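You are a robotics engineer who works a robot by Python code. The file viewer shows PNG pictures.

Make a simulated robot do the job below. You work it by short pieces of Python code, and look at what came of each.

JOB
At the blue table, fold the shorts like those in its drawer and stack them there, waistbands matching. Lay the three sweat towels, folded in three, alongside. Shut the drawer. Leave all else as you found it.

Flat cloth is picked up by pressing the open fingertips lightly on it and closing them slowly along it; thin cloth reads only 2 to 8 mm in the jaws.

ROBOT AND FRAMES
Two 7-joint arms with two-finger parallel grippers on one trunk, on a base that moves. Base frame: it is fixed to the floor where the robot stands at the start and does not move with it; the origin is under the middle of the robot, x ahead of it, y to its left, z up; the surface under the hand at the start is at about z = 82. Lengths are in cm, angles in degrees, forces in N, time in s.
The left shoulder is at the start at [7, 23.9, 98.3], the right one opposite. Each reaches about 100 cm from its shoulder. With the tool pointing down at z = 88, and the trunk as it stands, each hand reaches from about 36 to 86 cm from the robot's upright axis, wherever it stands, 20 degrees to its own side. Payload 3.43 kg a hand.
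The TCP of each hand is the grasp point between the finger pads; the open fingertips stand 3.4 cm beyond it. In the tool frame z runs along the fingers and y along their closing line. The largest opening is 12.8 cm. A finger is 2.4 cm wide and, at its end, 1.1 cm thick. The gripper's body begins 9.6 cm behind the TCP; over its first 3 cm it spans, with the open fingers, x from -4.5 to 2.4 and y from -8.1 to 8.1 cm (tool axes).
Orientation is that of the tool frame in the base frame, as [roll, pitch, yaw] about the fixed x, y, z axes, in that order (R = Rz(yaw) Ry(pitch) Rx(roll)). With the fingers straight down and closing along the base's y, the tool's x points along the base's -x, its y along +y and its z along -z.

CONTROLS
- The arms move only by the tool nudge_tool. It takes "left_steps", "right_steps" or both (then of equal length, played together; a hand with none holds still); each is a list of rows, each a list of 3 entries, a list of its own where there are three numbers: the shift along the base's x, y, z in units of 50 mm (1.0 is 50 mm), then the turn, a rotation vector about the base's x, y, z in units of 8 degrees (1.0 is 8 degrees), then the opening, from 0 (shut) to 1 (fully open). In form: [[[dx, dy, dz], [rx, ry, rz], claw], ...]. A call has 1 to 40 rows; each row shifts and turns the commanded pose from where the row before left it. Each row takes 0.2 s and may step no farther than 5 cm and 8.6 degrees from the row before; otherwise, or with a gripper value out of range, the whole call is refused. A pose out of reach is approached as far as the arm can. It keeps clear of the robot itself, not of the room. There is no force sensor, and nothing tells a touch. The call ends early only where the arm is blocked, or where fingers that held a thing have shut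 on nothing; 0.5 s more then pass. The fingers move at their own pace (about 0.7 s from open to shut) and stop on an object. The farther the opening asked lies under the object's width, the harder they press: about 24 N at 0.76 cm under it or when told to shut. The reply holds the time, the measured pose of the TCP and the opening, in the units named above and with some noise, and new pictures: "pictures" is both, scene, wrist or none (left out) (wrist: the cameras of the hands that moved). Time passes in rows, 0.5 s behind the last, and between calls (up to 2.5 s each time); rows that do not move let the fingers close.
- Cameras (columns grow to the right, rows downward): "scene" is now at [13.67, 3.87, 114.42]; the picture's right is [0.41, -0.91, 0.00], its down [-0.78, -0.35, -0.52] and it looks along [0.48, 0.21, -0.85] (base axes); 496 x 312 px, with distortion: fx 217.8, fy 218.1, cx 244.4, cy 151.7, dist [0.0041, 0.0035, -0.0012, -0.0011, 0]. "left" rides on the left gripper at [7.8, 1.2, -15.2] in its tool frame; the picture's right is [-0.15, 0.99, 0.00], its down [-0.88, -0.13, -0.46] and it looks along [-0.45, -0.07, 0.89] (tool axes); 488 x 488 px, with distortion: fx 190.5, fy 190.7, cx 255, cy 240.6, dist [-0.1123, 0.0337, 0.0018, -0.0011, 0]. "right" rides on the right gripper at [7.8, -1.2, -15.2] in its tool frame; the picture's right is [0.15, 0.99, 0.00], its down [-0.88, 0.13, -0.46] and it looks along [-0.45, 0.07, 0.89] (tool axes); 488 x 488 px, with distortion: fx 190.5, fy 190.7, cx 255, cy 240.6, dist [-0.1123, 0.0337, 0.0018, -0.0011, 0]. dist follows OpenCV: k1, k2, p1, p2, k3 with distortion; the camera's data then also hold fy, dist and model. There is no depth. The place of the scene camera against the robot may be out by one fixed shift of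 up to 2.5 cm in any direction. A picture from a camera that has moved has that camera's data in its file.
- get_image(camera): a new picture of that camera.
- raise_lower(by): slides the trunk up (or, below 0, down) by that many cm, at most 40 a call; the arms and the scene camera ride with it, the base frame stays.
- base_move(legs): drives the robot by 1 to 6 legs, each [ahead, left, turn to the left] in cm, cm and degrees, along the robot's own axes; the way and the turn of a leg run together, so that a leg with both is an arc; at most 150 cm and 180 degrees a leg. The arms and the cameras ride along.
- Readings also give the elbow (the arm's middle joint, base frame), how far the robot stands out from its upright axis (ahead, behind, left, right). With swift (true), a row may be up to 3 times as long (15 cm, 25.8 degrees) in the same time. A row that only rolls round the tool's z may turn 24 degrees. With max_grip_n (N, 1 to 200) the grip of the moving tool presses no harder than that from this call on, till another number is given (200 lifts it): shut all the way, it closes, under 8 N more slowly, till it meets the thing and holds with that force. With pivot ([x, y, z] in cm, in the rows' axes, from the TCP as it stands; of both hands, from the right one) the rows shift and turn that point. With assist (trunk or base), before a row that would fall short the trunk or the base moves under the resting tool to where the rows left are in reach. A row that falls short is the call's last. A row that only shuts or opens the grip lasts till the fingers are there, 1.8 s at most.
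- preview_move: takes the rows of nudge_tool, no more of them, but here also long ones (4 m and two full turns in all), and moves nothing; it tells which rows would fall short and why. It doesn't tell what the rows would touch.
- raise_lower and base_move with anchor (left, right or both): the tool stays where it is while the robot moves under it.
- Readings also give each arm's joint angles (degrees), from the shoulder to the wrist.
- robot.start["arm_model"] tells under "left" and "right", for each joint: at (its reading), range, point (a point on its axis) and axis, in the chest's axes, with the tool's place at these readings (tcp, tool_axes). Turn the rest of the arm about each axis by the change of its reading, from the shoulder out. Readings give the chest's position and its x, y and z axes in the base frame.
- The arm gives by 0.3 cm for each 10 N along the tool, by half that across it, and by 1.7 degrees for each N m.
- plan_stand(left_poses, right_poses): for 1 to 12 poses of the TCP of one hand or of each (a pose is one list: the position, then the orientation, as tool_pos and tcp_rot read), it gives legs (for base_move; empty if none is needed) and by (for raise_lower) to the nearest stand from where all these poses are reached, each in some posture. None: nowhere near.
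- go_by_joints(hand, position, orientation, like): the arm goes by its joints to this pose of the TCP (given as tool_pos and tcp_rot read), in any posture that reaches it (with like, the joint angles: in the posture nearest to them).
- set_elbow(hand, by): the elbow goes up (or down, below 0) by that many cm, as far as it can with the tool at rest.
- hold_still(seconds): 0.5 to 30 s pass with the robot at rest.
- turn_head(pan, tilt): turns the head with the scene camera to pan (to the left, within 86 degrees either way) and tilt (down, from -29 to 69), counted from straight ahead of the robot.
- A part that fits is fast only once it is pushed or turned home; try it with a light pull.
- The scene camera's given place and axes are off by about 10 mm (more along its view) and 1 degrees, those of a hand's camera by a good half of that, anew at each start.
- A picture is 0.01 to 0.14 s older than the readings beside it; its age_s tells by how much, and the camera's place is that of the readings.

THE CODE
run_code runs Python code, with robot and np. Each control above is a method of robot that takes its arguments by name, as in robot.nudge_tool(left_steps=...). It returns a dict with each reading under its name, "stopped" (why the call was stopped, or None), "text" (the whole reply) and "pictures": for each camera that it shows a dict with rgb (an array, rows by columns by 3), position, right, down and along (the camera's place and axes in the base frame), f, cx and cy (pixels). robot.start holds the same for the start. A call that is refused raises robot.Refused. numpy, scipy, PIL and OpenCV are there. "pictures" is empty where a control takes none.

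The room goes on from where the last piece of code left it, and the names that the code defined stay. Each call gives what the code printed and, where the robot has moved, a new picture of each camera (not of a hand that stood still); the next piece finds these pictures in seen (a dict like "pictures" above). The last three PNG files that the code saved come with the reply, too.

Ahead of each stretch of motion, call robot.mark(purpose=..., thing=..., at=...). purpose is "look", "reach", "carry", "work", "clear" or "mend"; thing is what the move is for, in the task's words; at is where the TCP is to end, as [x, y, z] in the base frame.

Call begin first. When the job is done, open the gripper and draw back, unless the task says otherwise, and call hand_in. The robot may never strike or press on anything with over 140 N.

Request:
begin()

```text
The code runs in /workdir/runs/start0.
clock: 0.0
left_tool_pos: [49.7, 56.17, 95.01]
left_tcp_rot: [180.0, -0.1, -179.9]
left_finger_gap: 12.79
left_joint angles: [145.7, 71.9, -128.9, 95.1, 106.5, -103.4, 19.6]
left_elbow: [17.6, 63.9, 110.2]
right_tool_pos: [69.63, -3.19, 86.54]
right_tcp_rot: [-179.9, 0.0, 180.0]
right_finger_gap: 12.79
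right_joint angles: [95.6, 12.0, -79.8, 70.0, -88.8, 102.4, -121.4]
right_elbow: [49.3, -29.7, 103.0]
trunk travel left (down, up): [-46.3, 47.7]
robot x, y, heading: [0.04, -0.18, 0.2]
stands out: [75.0, 30.0, 72.0, 38.0]
chest position: [0.39, 0.19, 98.28]
chest axes: [[1.0, 0.0001, -0.004], [-0.0001, 1.0, -0.0019], [0.004, 0.0019, 1.0]]
head pan, tilt: [23.9, 58.2]
at 0 s; pictures: scene, right, left
```

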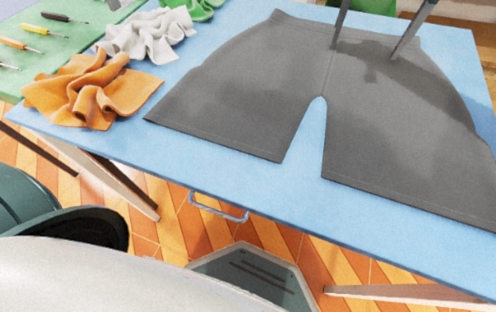

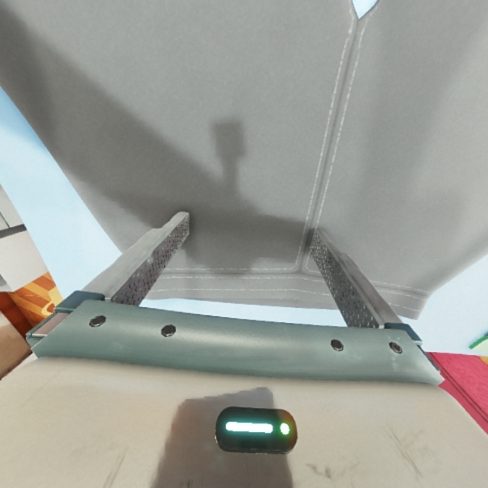

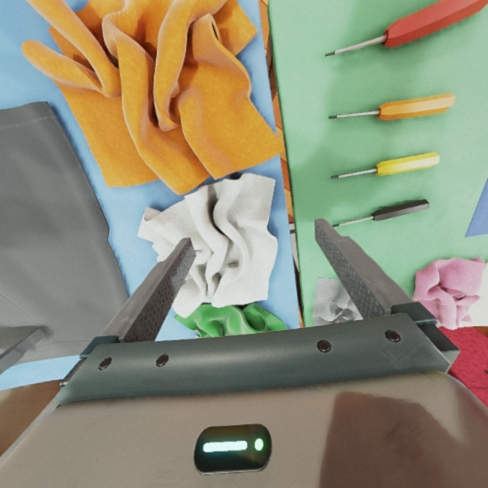

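```python
import json
print({k:(v if k not in('pictures',) else list(v)) for k,v in robot.start.items() if k!='text'})
for c,p in robot.start['pictures'].items():
    print(c,{k:(v if k!='rgb' else v.shape) for k,v in p.items()})
from PIL import Image
for c,p in robot.start['pictures'].items():
    im=Image.fromarray(p['rgb']); im.resize((im.width*3,im.height*3),Image.LANCZOS).save(f'{c}0.png')
```

```text
{'stopped': None, 'clock': 0.0, 'left_tool_pos': [49.7, 56.17, 95.01], 'left_tcp_rot': [180.0, -0.1, -179.9], 'left_finger_gap': 12.79, 'left_joint angles': [145.7, 71.9, -128.9, 95.1, 106.5, -103.4, 19.6], 'left_elbow': [17.6, 63.9, 110.2], 'right_tool_pos': [69.63, -3.19, 86.54], 'right_tcp_rot': [-179.9, 0.0, 180.0], 'right_finger_gap': 12.79, 'right_joint angles': [95.6, 12.0, -79.8, 70.0, -88.8, 102.4, -121.4], 'right_elbow': [49.3, -29.7, 103.0], 'trunk travel left (down, up)': [-46.3, 47.7], 'robot x, y, heading': [0.04, -0.18, 0.2], 'stands out': [75.0, 30.0, 72.0, 38.0], 'chest position': [0.39, 0.19, 98.28], 'chest axes': [[1.0, 0.0001, -0.004], [-0.0001, 1.0, -0.0019], [0.004, 0.0019, 1.0]], 'head pan, tilt': [23.9, 58.2], 'pictures': ['scene', 'right', 'left'], 'arm_model': {'left': {'at': [145.72, 71.87, -128.89, 95.05, 106.52, -103.41, 19.59], 'range': [[-66.0, 170.0], [-23.0, 147.0], [-147.0, 147.0], [2.0, 144.0], [-164.0, 164.0], [-115.0, 115.0], [-172.0, 172.0]], 'point': [[6.61, 16.14, 0.09], [6.61, 23.76, 0.11], [8.85, 35.96, 3.44], [17.12, 63.66, 12.08], [27.82, 63.17, 15.55], [48.77, 55.72, 20.97], [48.81, 55.74, 15.47]], 'axis': [[0.0, -1.0, -0.0019], [-0.8285, -0.0011, 0.56], [-0.1742, -0.9499, -0.2596], [0.3107, 0.1971, -0.9298], [-0.9154, 0.3254, -0.2369], [-0.3336, -0.9427, -0.0055], [-0.0068, -0.0035, 1.0]], 'slides': [False, False, False, False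, False, False, False], 'tcp': [48.93, 55.81, -2.63], 'tool_axes': [[-1.0, -0.0018, -0.0068], [-0.0018, 1.0, 0.0035], [0.0068, 0.0035, -1.0]]}, 'right': {'at': [95.6, 12.02, -79.77, 70.0, -88.84, 102.41, -121.36], 'range': [[-66.0, 170.0], [-23.0, 147.0], [-147.0, 147.0], [2.0, 144.0], [-164.0, 164.0], [-115.0, 115.0], [-172.0, 172.0]], 'point': [[6.61, -16.52, 0.03], [6.61, -24.13, 0.02], [19.11, -26.81, 1.29], [48.9, -29.92, 4.91], [57.14, -22.66, 7.37], [68.75, -3.6, 12.43], [68.8, -3.58, 6.93]], 'axis': [[0.0, -1.0, -0.0019], [0.1016, 0.0019, -0.9948], [0.973, -0.2084, 0.099], [-0.1368, -0.1756, 0.9749], [0.5074, 0.8329, 0.2212], [-0.8534, 0.5212, -0.005], [0.0076, 0.0029, -1.0]], 'slides': [False, False, False, False, False, False, False], 'tcp': [68.93, -3.53, -11.17], 'tool_axes': [[-1.0, 0.0009, -0.0076], [0.0009, 1.0, 0.0029], [0.0076, 0.0029, -1.0]]}}}
scene {'position': array([ 13.67,   3.87, 114.42]), 'right': array([ 4.057e-01, -9.140e-01,  1.000e-04]), 'down': array([-0.7786, -0.3456, -0.5237]), 'along': array([ 0.4787,  0.2124, -0.8519]), 'f': 217.8, 'cx': 244.4, 'cy': 151.7, 'fy': 218.1, 'dist': array([ 0.0041,  0.0035, -0.0012, -0.0011,  0.    ]), 'model': 'radial', 'age_s': 0.039, 'rgb': (312, 496, 3)}
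right {'position': array([ 61.93,  -4.35, 101.8 ]), 'right': array([-0.146 ,  0.9892, -0.0011]), 'down': array([0.8817, 0.1306, 0.4534]), 'along': array([ 0.4486,  0.0652, -0.8914]), 'f': 190.5, 'cx': 255.0, 'cy': 240.6, 'fy': 190.7, 'dist': array([-0.1123,  0.0337,  0.0018, -0.0011,  0.    ]), 'model': 'radial', 'age_s': 0.024, 'rgb': (488, 488, 3)}
left {'position': array([ 41.9 ,  57.33, 110.13]), 'right': array([ 0.1442,  0.9895, -0.0011]), 'down': array([ 0.8822, -0.1281,  0.453 ]), 'along': array([ 0.4482, -0.0663, -0.8915]), 'f': 190.5, 'cx': 255.0, 'cy': 240.6, 'fy': 190.7, 'dist': array([-0.1123,  0.0337,  0.0018, -0.0011,  0.    ]), 'model': 'radial', 'age_s': 0.036, 'rgb': (488, 488, 3)}
at 0 s; pictures: scene0.png, right0.png, left0.png
```

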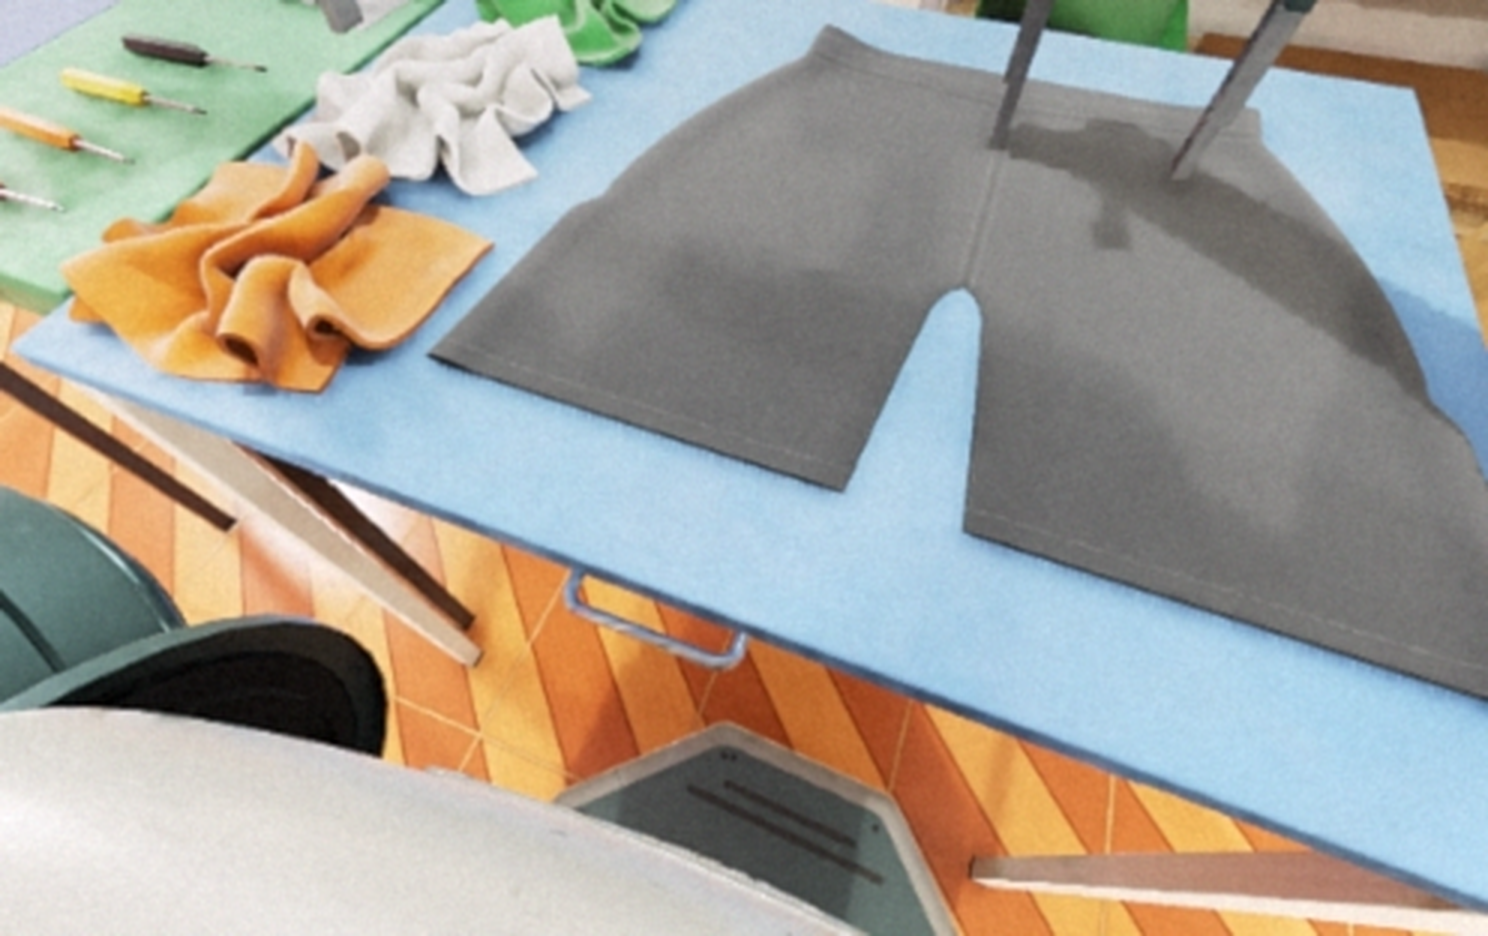

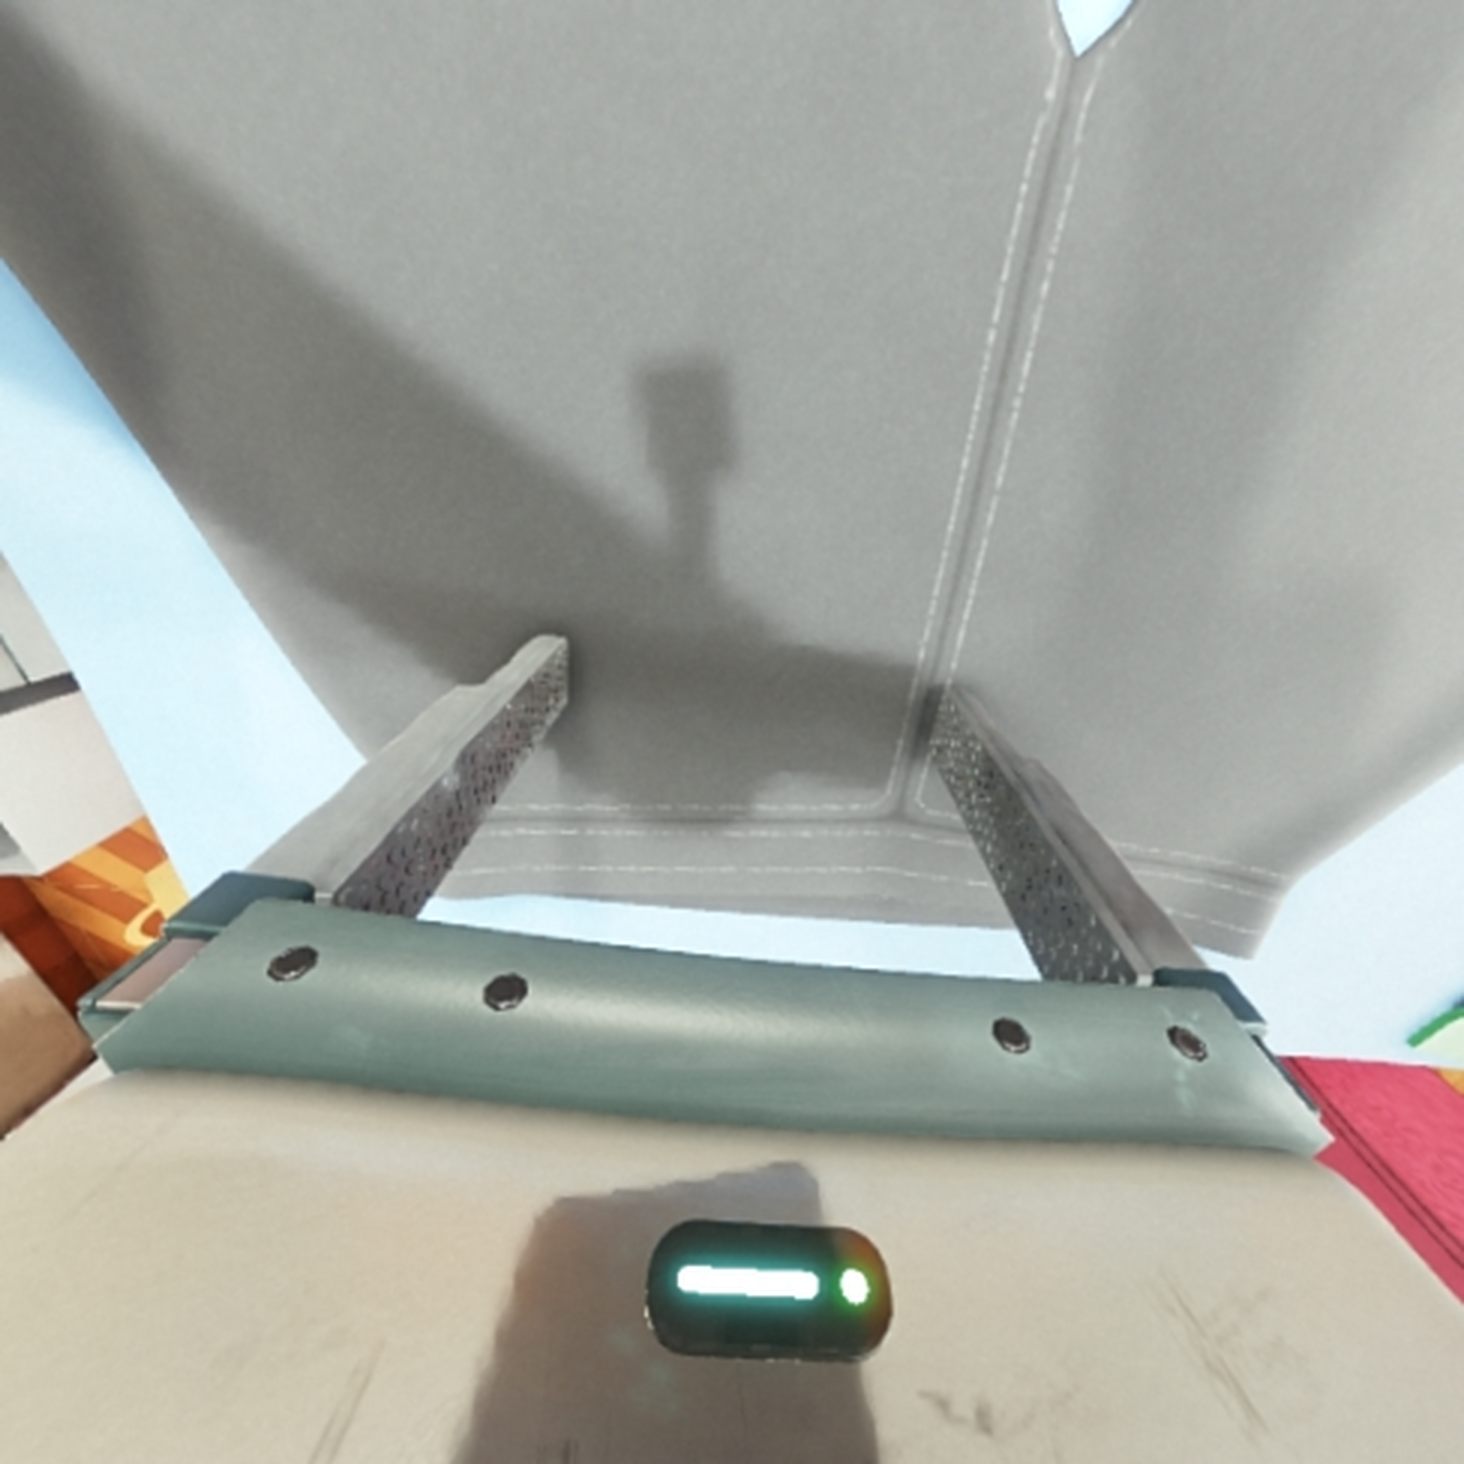

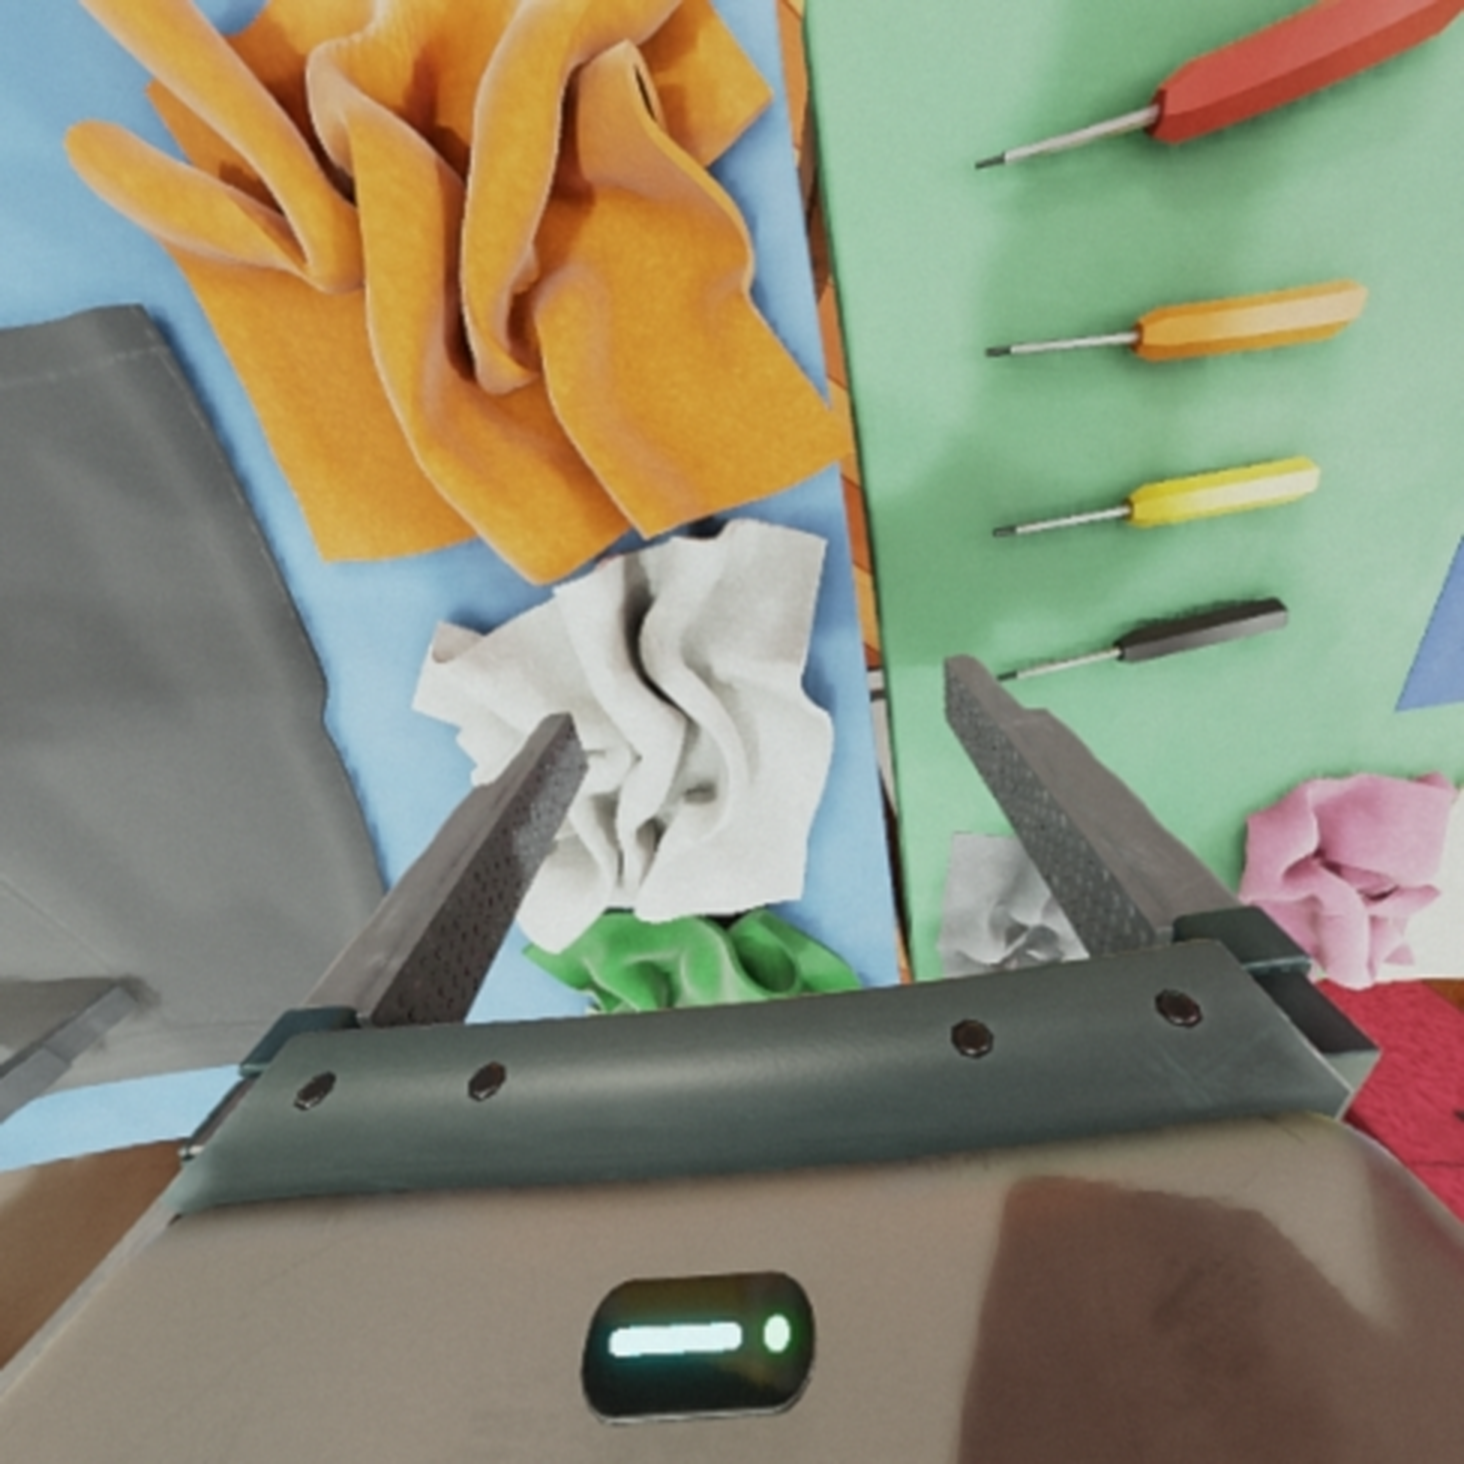

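```python
import cv2
from scipy.spatial.transform import Rotation as Rot
from PIL import ImageDraw
def Kof(p): return np.array([[p['f'],0,p['cx']],[0,p.get('fy',p['f']),p['cy']],[0,0,1.]])
def proj(p,P):
    P=np.atleast_2d(np.array(P,float)); d=P-p['position']
    X=d@p['right'];Y=d@p['down'];Z=d@p['along']
    Z2=np.where(Z>1e-3,Z,1e-3)
    x=X/Z2;y=Y/Z2;k1,k2,p1,p2,k3=p['dist'];r2=x*x+y*y
    rad=1+k1*r2+k2*r2**2+k3*r2**3
    xd=x*rad+2*p1*x*y+p2*(r2+2*x*x);yd=y*rad+p1*(r2+2*y*y)+2*p2*x*y
    uv=np.stack([p['f']*xd+p['cx'],p.get('fy',p['f'])*yd+p['cy']],1)
    uv[(Z<=1e-3)|(r2>5)]=-1000
    return uv
def ray(p,u,v):
    n=cv2.undistortPointsIter(np.array([[[u,v]]],float),Kof(p),np.array(p['dist'],float),None,None,(3,100,1e-9))[0,0]
    d=n[0]*p['right']+n[1]*p['down']+p['along']; return d/np.linalg.norm(d)
def onz(p,u,v,z=82):
    d=ray(p,u,v); t=(z-p['position'][2])/d[2]; return np.round(p['position']+t*d,2)
def tri(obs):
    A=np.zeros((3,3));b=np.zeros(3)
    for p,u,v in obs:
        d=ray(p,u,v);M=np.eye(3)-np.outer(d,d);A+=M;b+=M@p['position']
    X=np.linalg.solve(A,b)
    return np.round(X,2),[np.round(proj(p,X)[0]-[u,v],1) for p,u,v in obs]
def ortho(p,z=82,xr=(15,100),yr=(-55,75),s=10,grid=5,name=None):
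    H=int((xr[1]-xr[0])*s);W=int((yr[1]-yr[0])*s)
    r,c=np.mgrid[0:H,0:W]
    P=np.stack([xr[1]-r/s,yr[1]-c/s,np.full(r.shape,z)],-1).reshape(-1,3)
    uv=proj(p,P).reshape(H,W,2).astype(np.float32)
    im=cv2.remap(p['rgb'],uv[...,0],uv[...,1],cv2.INTER_CUBIC)
    I=Image.fromarray(im); D=ImageDraw.Draw(I,'RGBA')
    if grid:
        for x in range(int(np.ceil(xr[0]/grid)*grid),int(xr[1])+1,grid):
            D.line([(0,(xr[1]-x)*s),(W,(xr[1]-x)*s)],fill=(255,0,0,70 if x%(2*grid)==0 else 30)); D.text((2,(xr[1]-x)*s),str(x),fill=(255,0,0,255))
        for y in range(int(np.ceil(yr[0]/grid)*grid),int(yr[1])+1,grid):
            D.line([((yr[1]-y)*s,0),((yr[1]-y)*s,H)],fill=(255,0,0,70 if y%(2*grid)==0 else 30)); D.text(((yr[1]-y)*s+2,2),str(y),fill=(255,0,0,255))
    if name: I.save(name)
    return I
def big(p,name,k=3,box=None):
    im=Image.fromarray(p['rgb'])
    if box: im=im.crop(box)
    im.resize((im.width*k,im.height*k),Image.LANCZOS).save(name)
P0=robot.start['pictures']
ortho(P0['scene'],name='o1.png');ortho(P0['left'],name='o2.png');ortho(P0['right'],name='o3.png')
```

```text
at 0 s; pictures: o1.png, o2.png, o3.png
```

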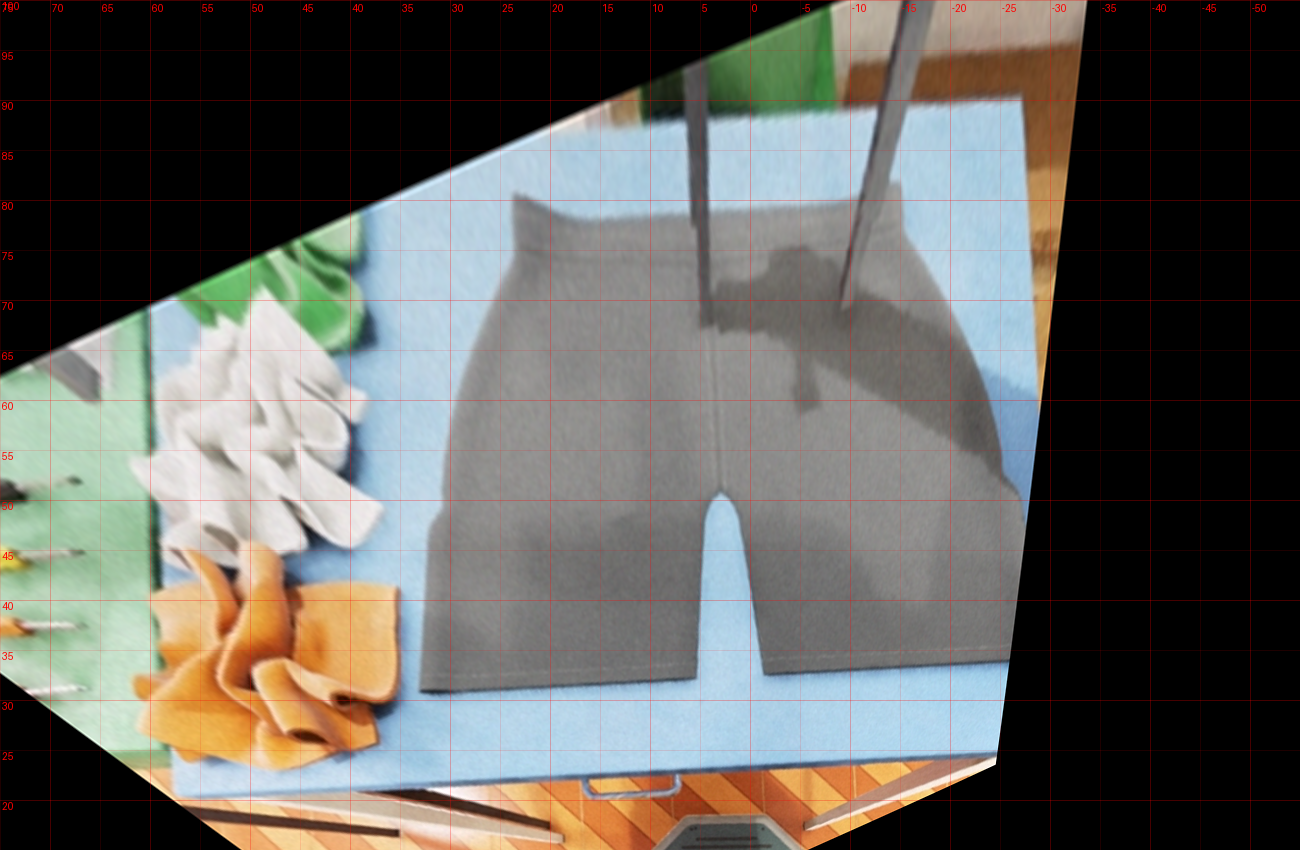

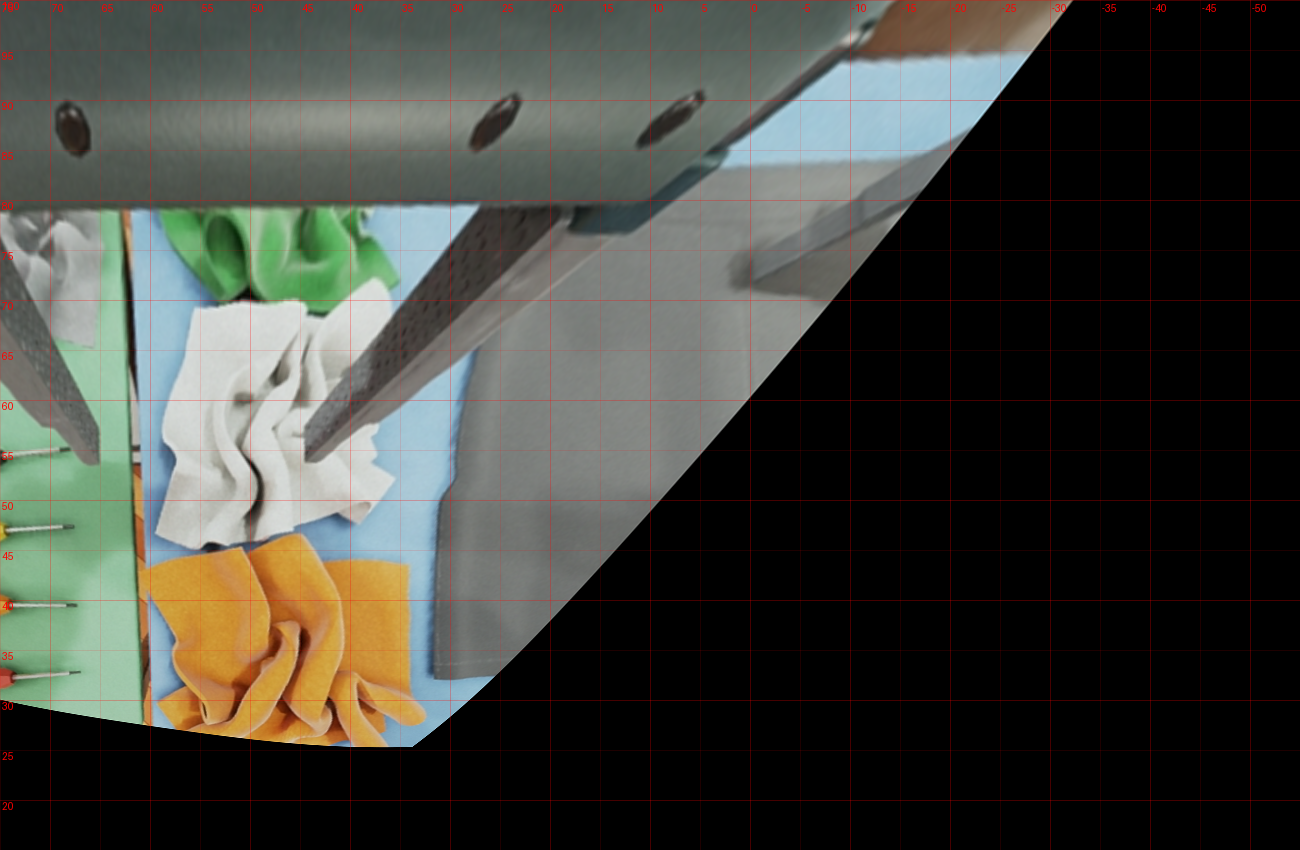

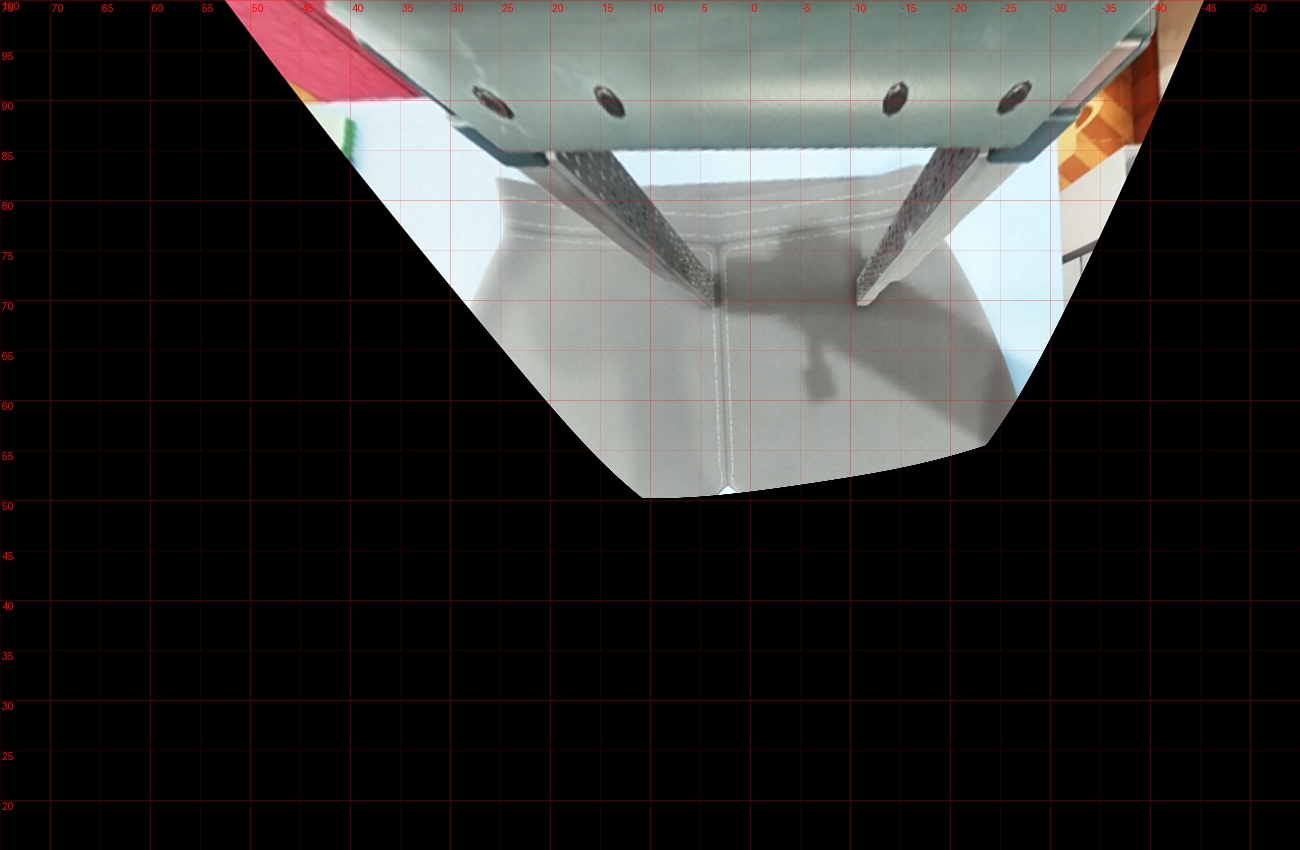

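```python
def st(r):
    print(' | '.join(f"{k}: {r[k]}" for k in ['stopped','clock','left_tool_pos','left_tcp_rot','left_finger_gap','right_tool_pos','right_tcp_rot','right_finger_gap','robot x, y, heading','chest position'] if k in r))
robot.mark(purpose='look',thing='blue table and its drawer',at=[69.6,-3.2,106.5])
r=robot.raise_lower(by=20); st(r)
r=robot.turn_head(pan=0,tilt=45); A1=r['pictures']['scene']; big(A1,'a1.png')
r=robot.turn_head(pan=-65,tilt=45); A2=r['pictures']['scene']; big(A2,'a2.png')
print(r['text'])
```

```text
stopped: None | clock: 3.0 | left_tool_pos: [49.72, 56.24, 114.89] | left_tcp_rot: [-179.9, -0.1, -179.9] | left_finger_gap: 12.79 | right_tool_pos: [69.66, -3.16, 106.45] | right_tcp_rot: [-179.9, -0.1, 179.9] | right_finger_gap: 12.79 | robot x, y, heading: [0.04, -0.18, 0.2] | chest position: [0.48, 0.23, 118.16]
clock: 6.1
left_tool_pos: [49.71, 56.18, 115.02]
left_tcp_rot: [-179.9, -0.1, -179.9]
left_finger_gap: 12.79
left_joint angles: [146.2, 71.8, -129.4, 95.0, 106.8, -103.4, 19.6]
left_elbow: [17.5, 63.8, 130.2]
right_tool_pos: [69.64, -3.14, 106.55]
right_tcp_rot: [-179.9, -0.1, 180.0]
right_finger_gap: 12.79
right_joint angles: [95.8, 12.0, -79.8, 70.0, -88.7, 102.5, -121.3]
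right_elbow: [49.3, -29.7, 123.0]
trunk travel left (down, up): [-66.3, 27.7]
robot x, y, heading: [0.04, -0.18, 0.2]
stands out: [75.0, 30.0, 72.0, 37.0]
chest position: [0.47, 0.22, 118.17]
chest axes: [[1.0, 0.0001, -0.004], [-0.0001, 1.0, -0.0019], [0.004, 0.0019, 1.0]]
head pan, tilt: [-64.9, 45.1]
at 6 s; pictures: scene, right, left, a1.png, a2.png
```

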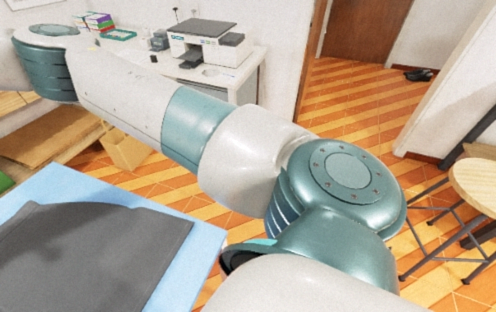

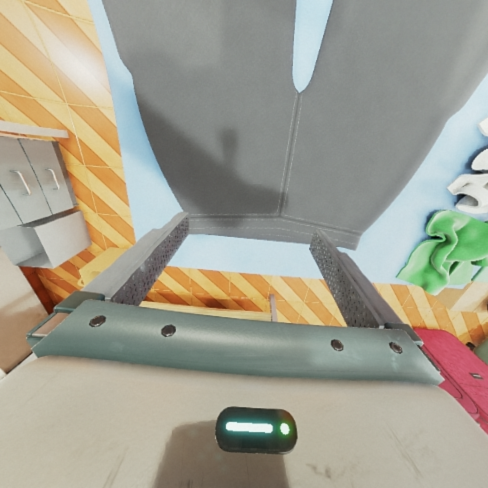

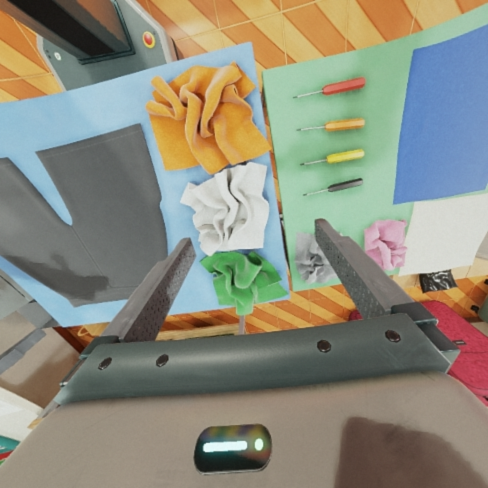

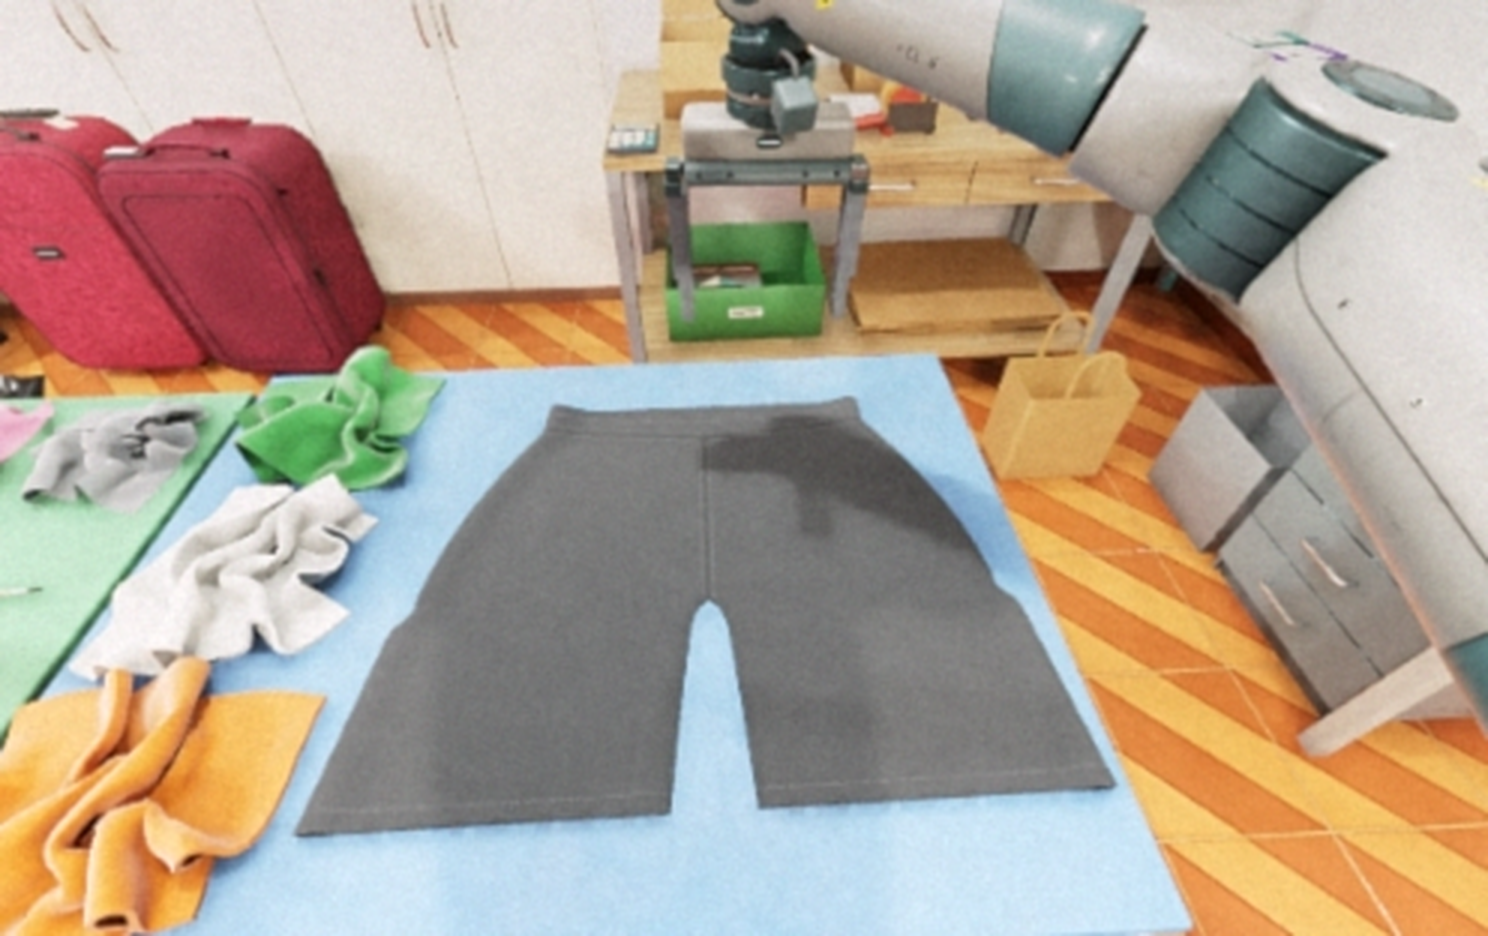

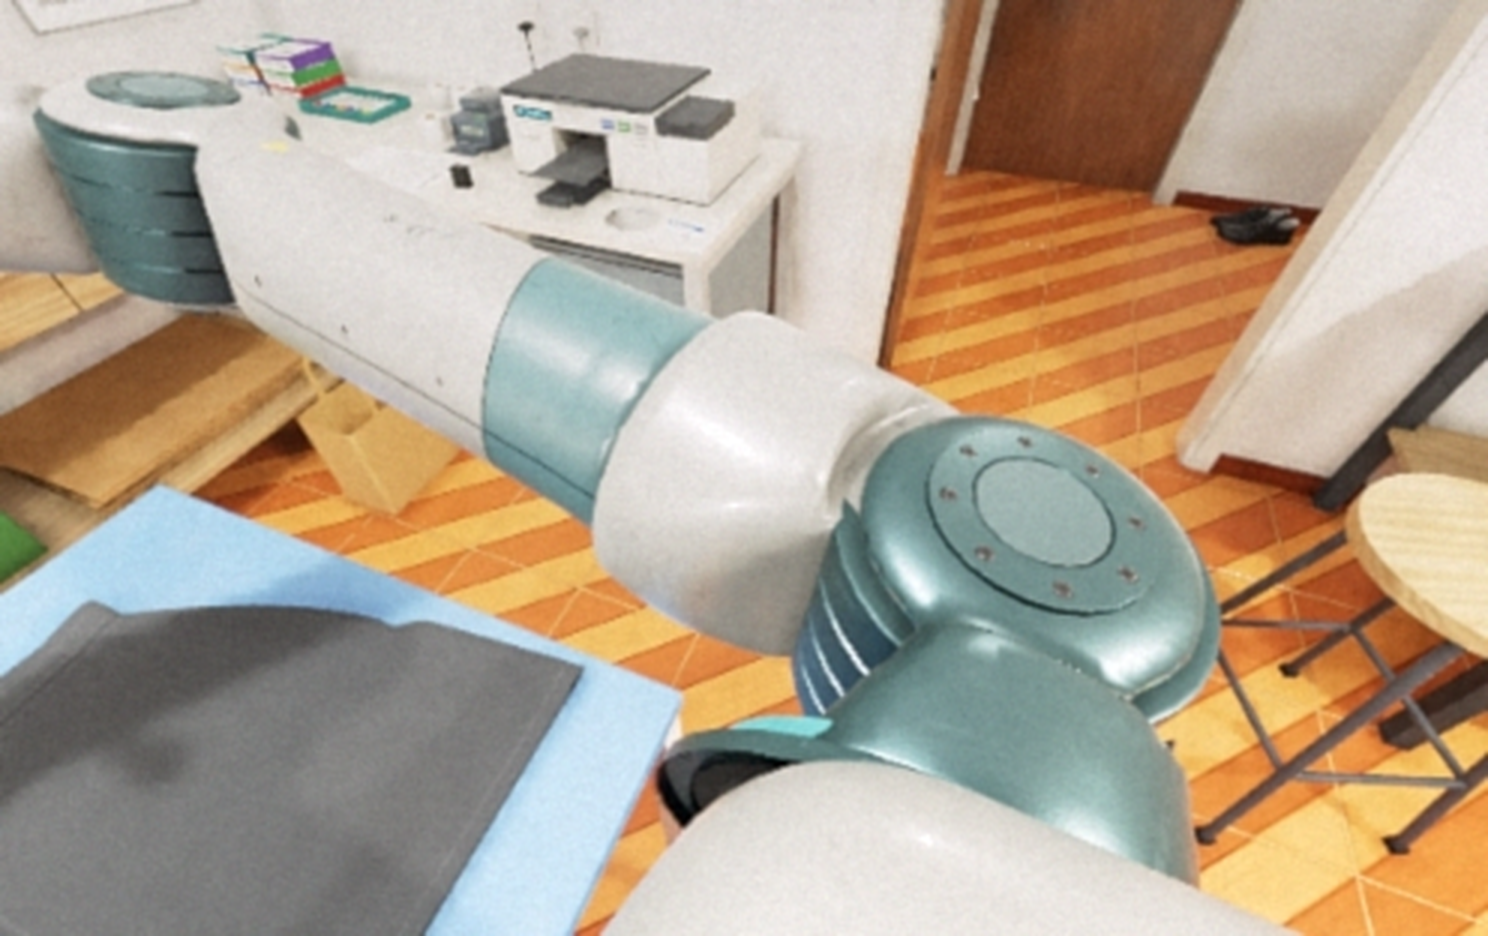

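```python
L1=seen['left'];R1=seen['right']
ortho(A1,name='o1.png');ortho(L1,name='o2.png',yr=(-35,95));ortho(R1,name='o3.png')
for u,v in [(1205/3,838/3),(1395/3,848/3),(1287/3,668/3),(1190/3,468/3),(885/3,365/3)]: print(onz(A2,u,v,0))
print(A1['position'],A2['position'])
```

```text
[-55.02 -79.61   0.  ]
[-86.39 -92.83   0.  ]
[ -72.91 -125.36    0.  ]
[ -54.86 -185.14    0.  ]
[  38.8  -194.95    0.  ]
[ 16.5    0.25 136.59] [ 10.19  -9.66 136.63]
at 6 s; pictures: o1.png, o2.png, o3.png
```

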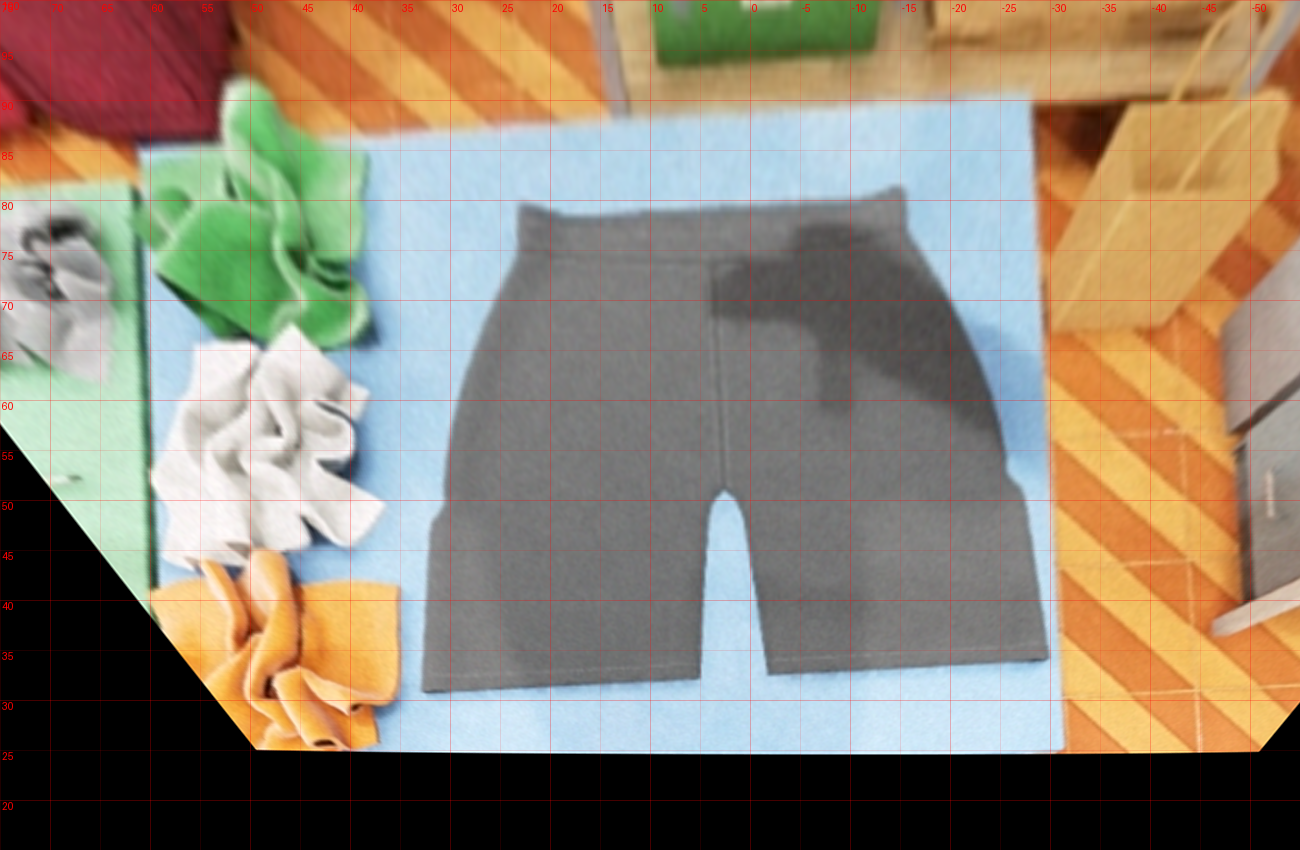

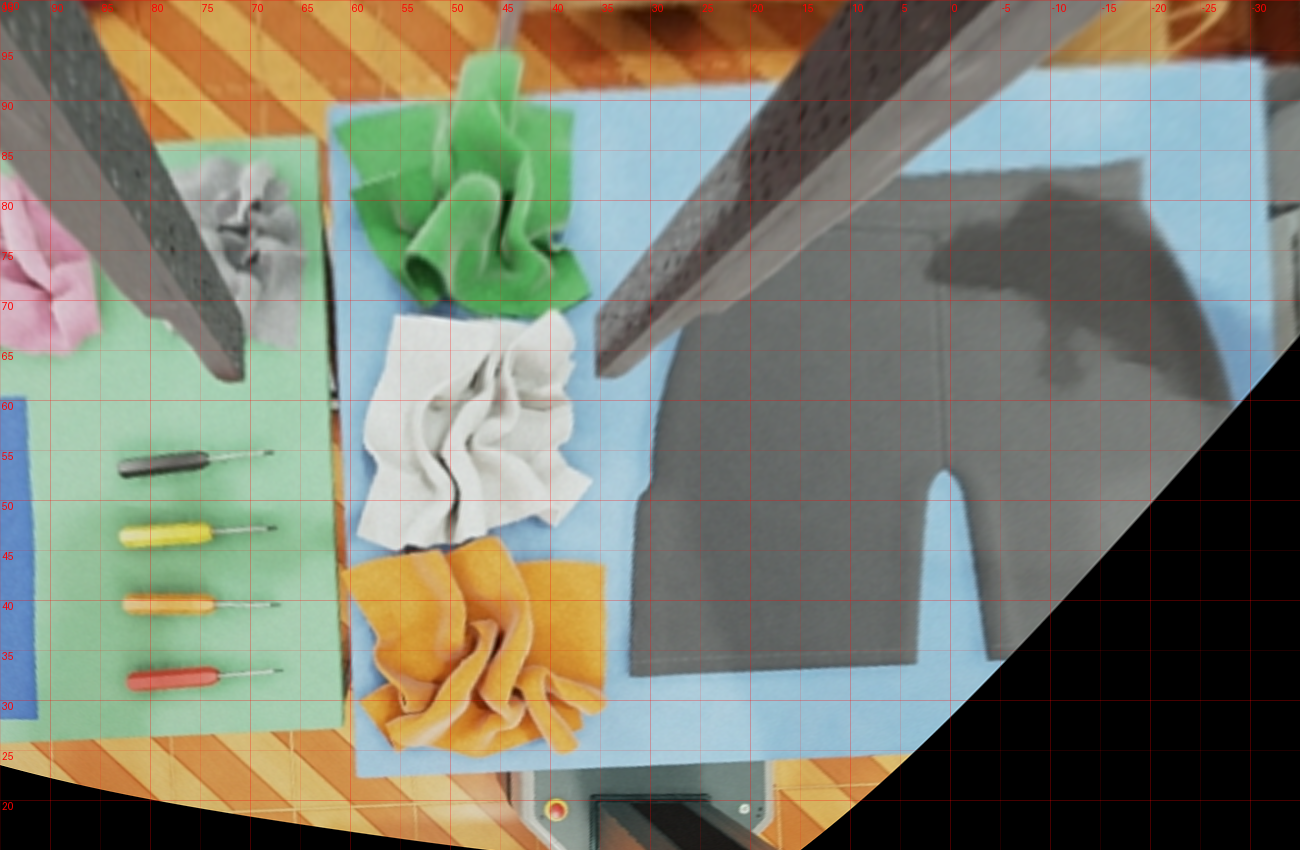

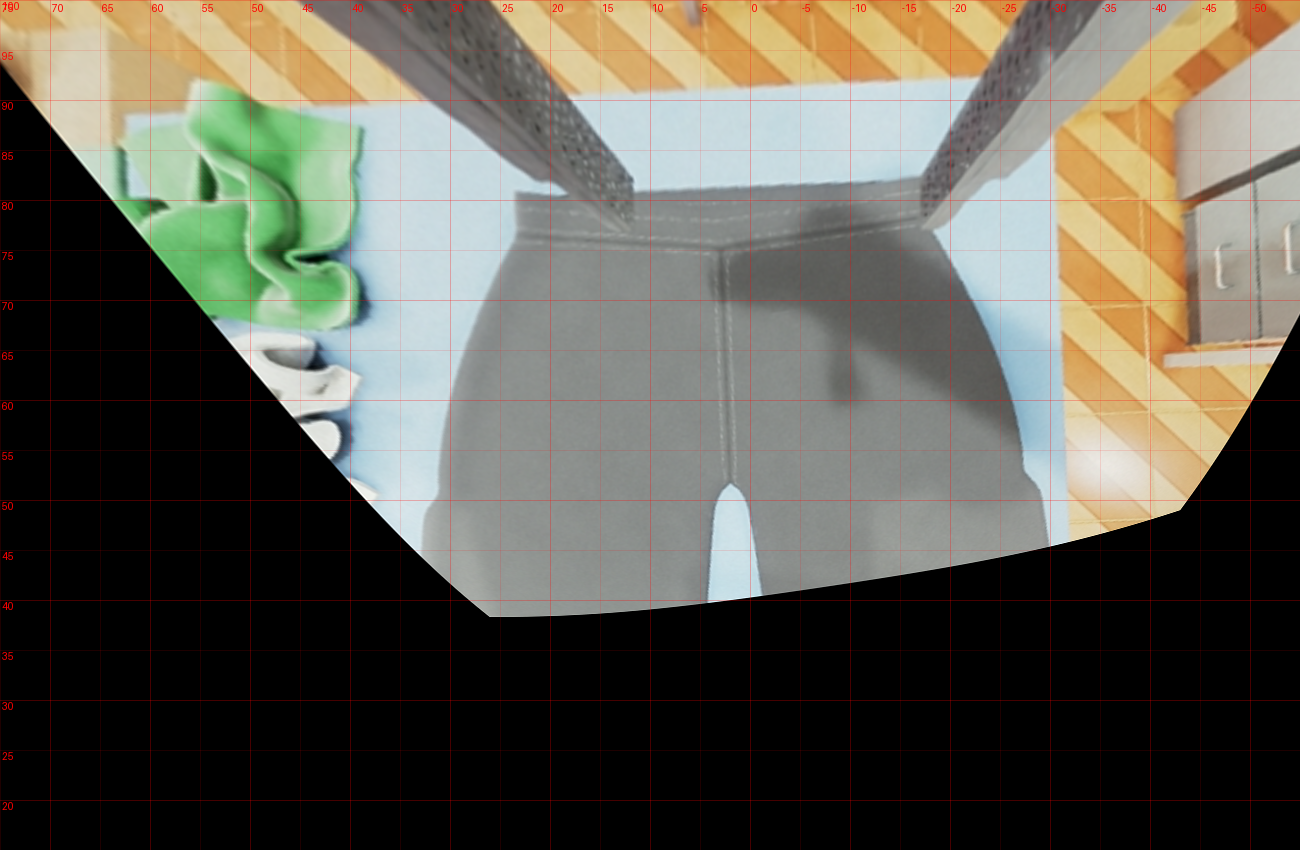

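```python
robot.mark(purpose='reach',thing='drawer of the blue table',at=[25,10,106.5])
r=robot.turn_head(pan=0,tilt=52)
r=robot.base_move(legs=[[-44,11,2.7]]); st(r)
B1=r['pictures']['scene']; big(B1,'a1.png')
print(r['text'])
```

```text
stopped: None | clock: 11.0 | left_tool_pos: [2.85, 68.57, 115.07] | left_tcp_rot: [-179.9, 0.0, -177.1] | left_finger_gap: 12.79 | right_tool_pos: [25.62, 10.22, 106.63] | right_tcp_rot: [-179.9, 0.0, -177.3] | right_finger_gap: 12.79 | robot x, y, heading: [-44.08, 9.88, 2.6] | chest position: [-43.63, 10.31, 118.17]
clock: 11.0
left_tool_pos: [2.85, 68.57, 115.07]
left_tcp_rot: [-179.9, 0.0, -177.1]
left_finger_gap: 12.79
left_joint angles: [146.3, 71.8, -129.4, 95.1, 106.7, -103.4, 19.6]
left_elbow: [-29.6, 74.7, 130.2]
right_tool_pos: [25.62, 10.22, 106.63]
right_tcp_rot: [-179.9, 0.0, -177.3]
right_finger_gap: 12.79
right_joint angles: [95.8, 12.0, -79.8, 70.1, -88.7, 102.5, -121.3]
right_elbow: [6.7, -17.3, 123.1]
trunk travel left (down, up): [-66.2, 27.8]
robot x, y, heading: [-44.08, 9.88, 2.6]
stands out: [75.0, 30.0, 72.0, 37.0]
chest position: [-43.63, 10.31, 118.17]
chest axes: [[0.9989, 0.0478, -0.0033], [-0.0478, 0.9989, -0.0021], [0.0032, 0.0022, 1.0]]
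head pan, tilt: [0.1, 52.1]
at 11 s; pictures: scene, right, left, a1.png
```

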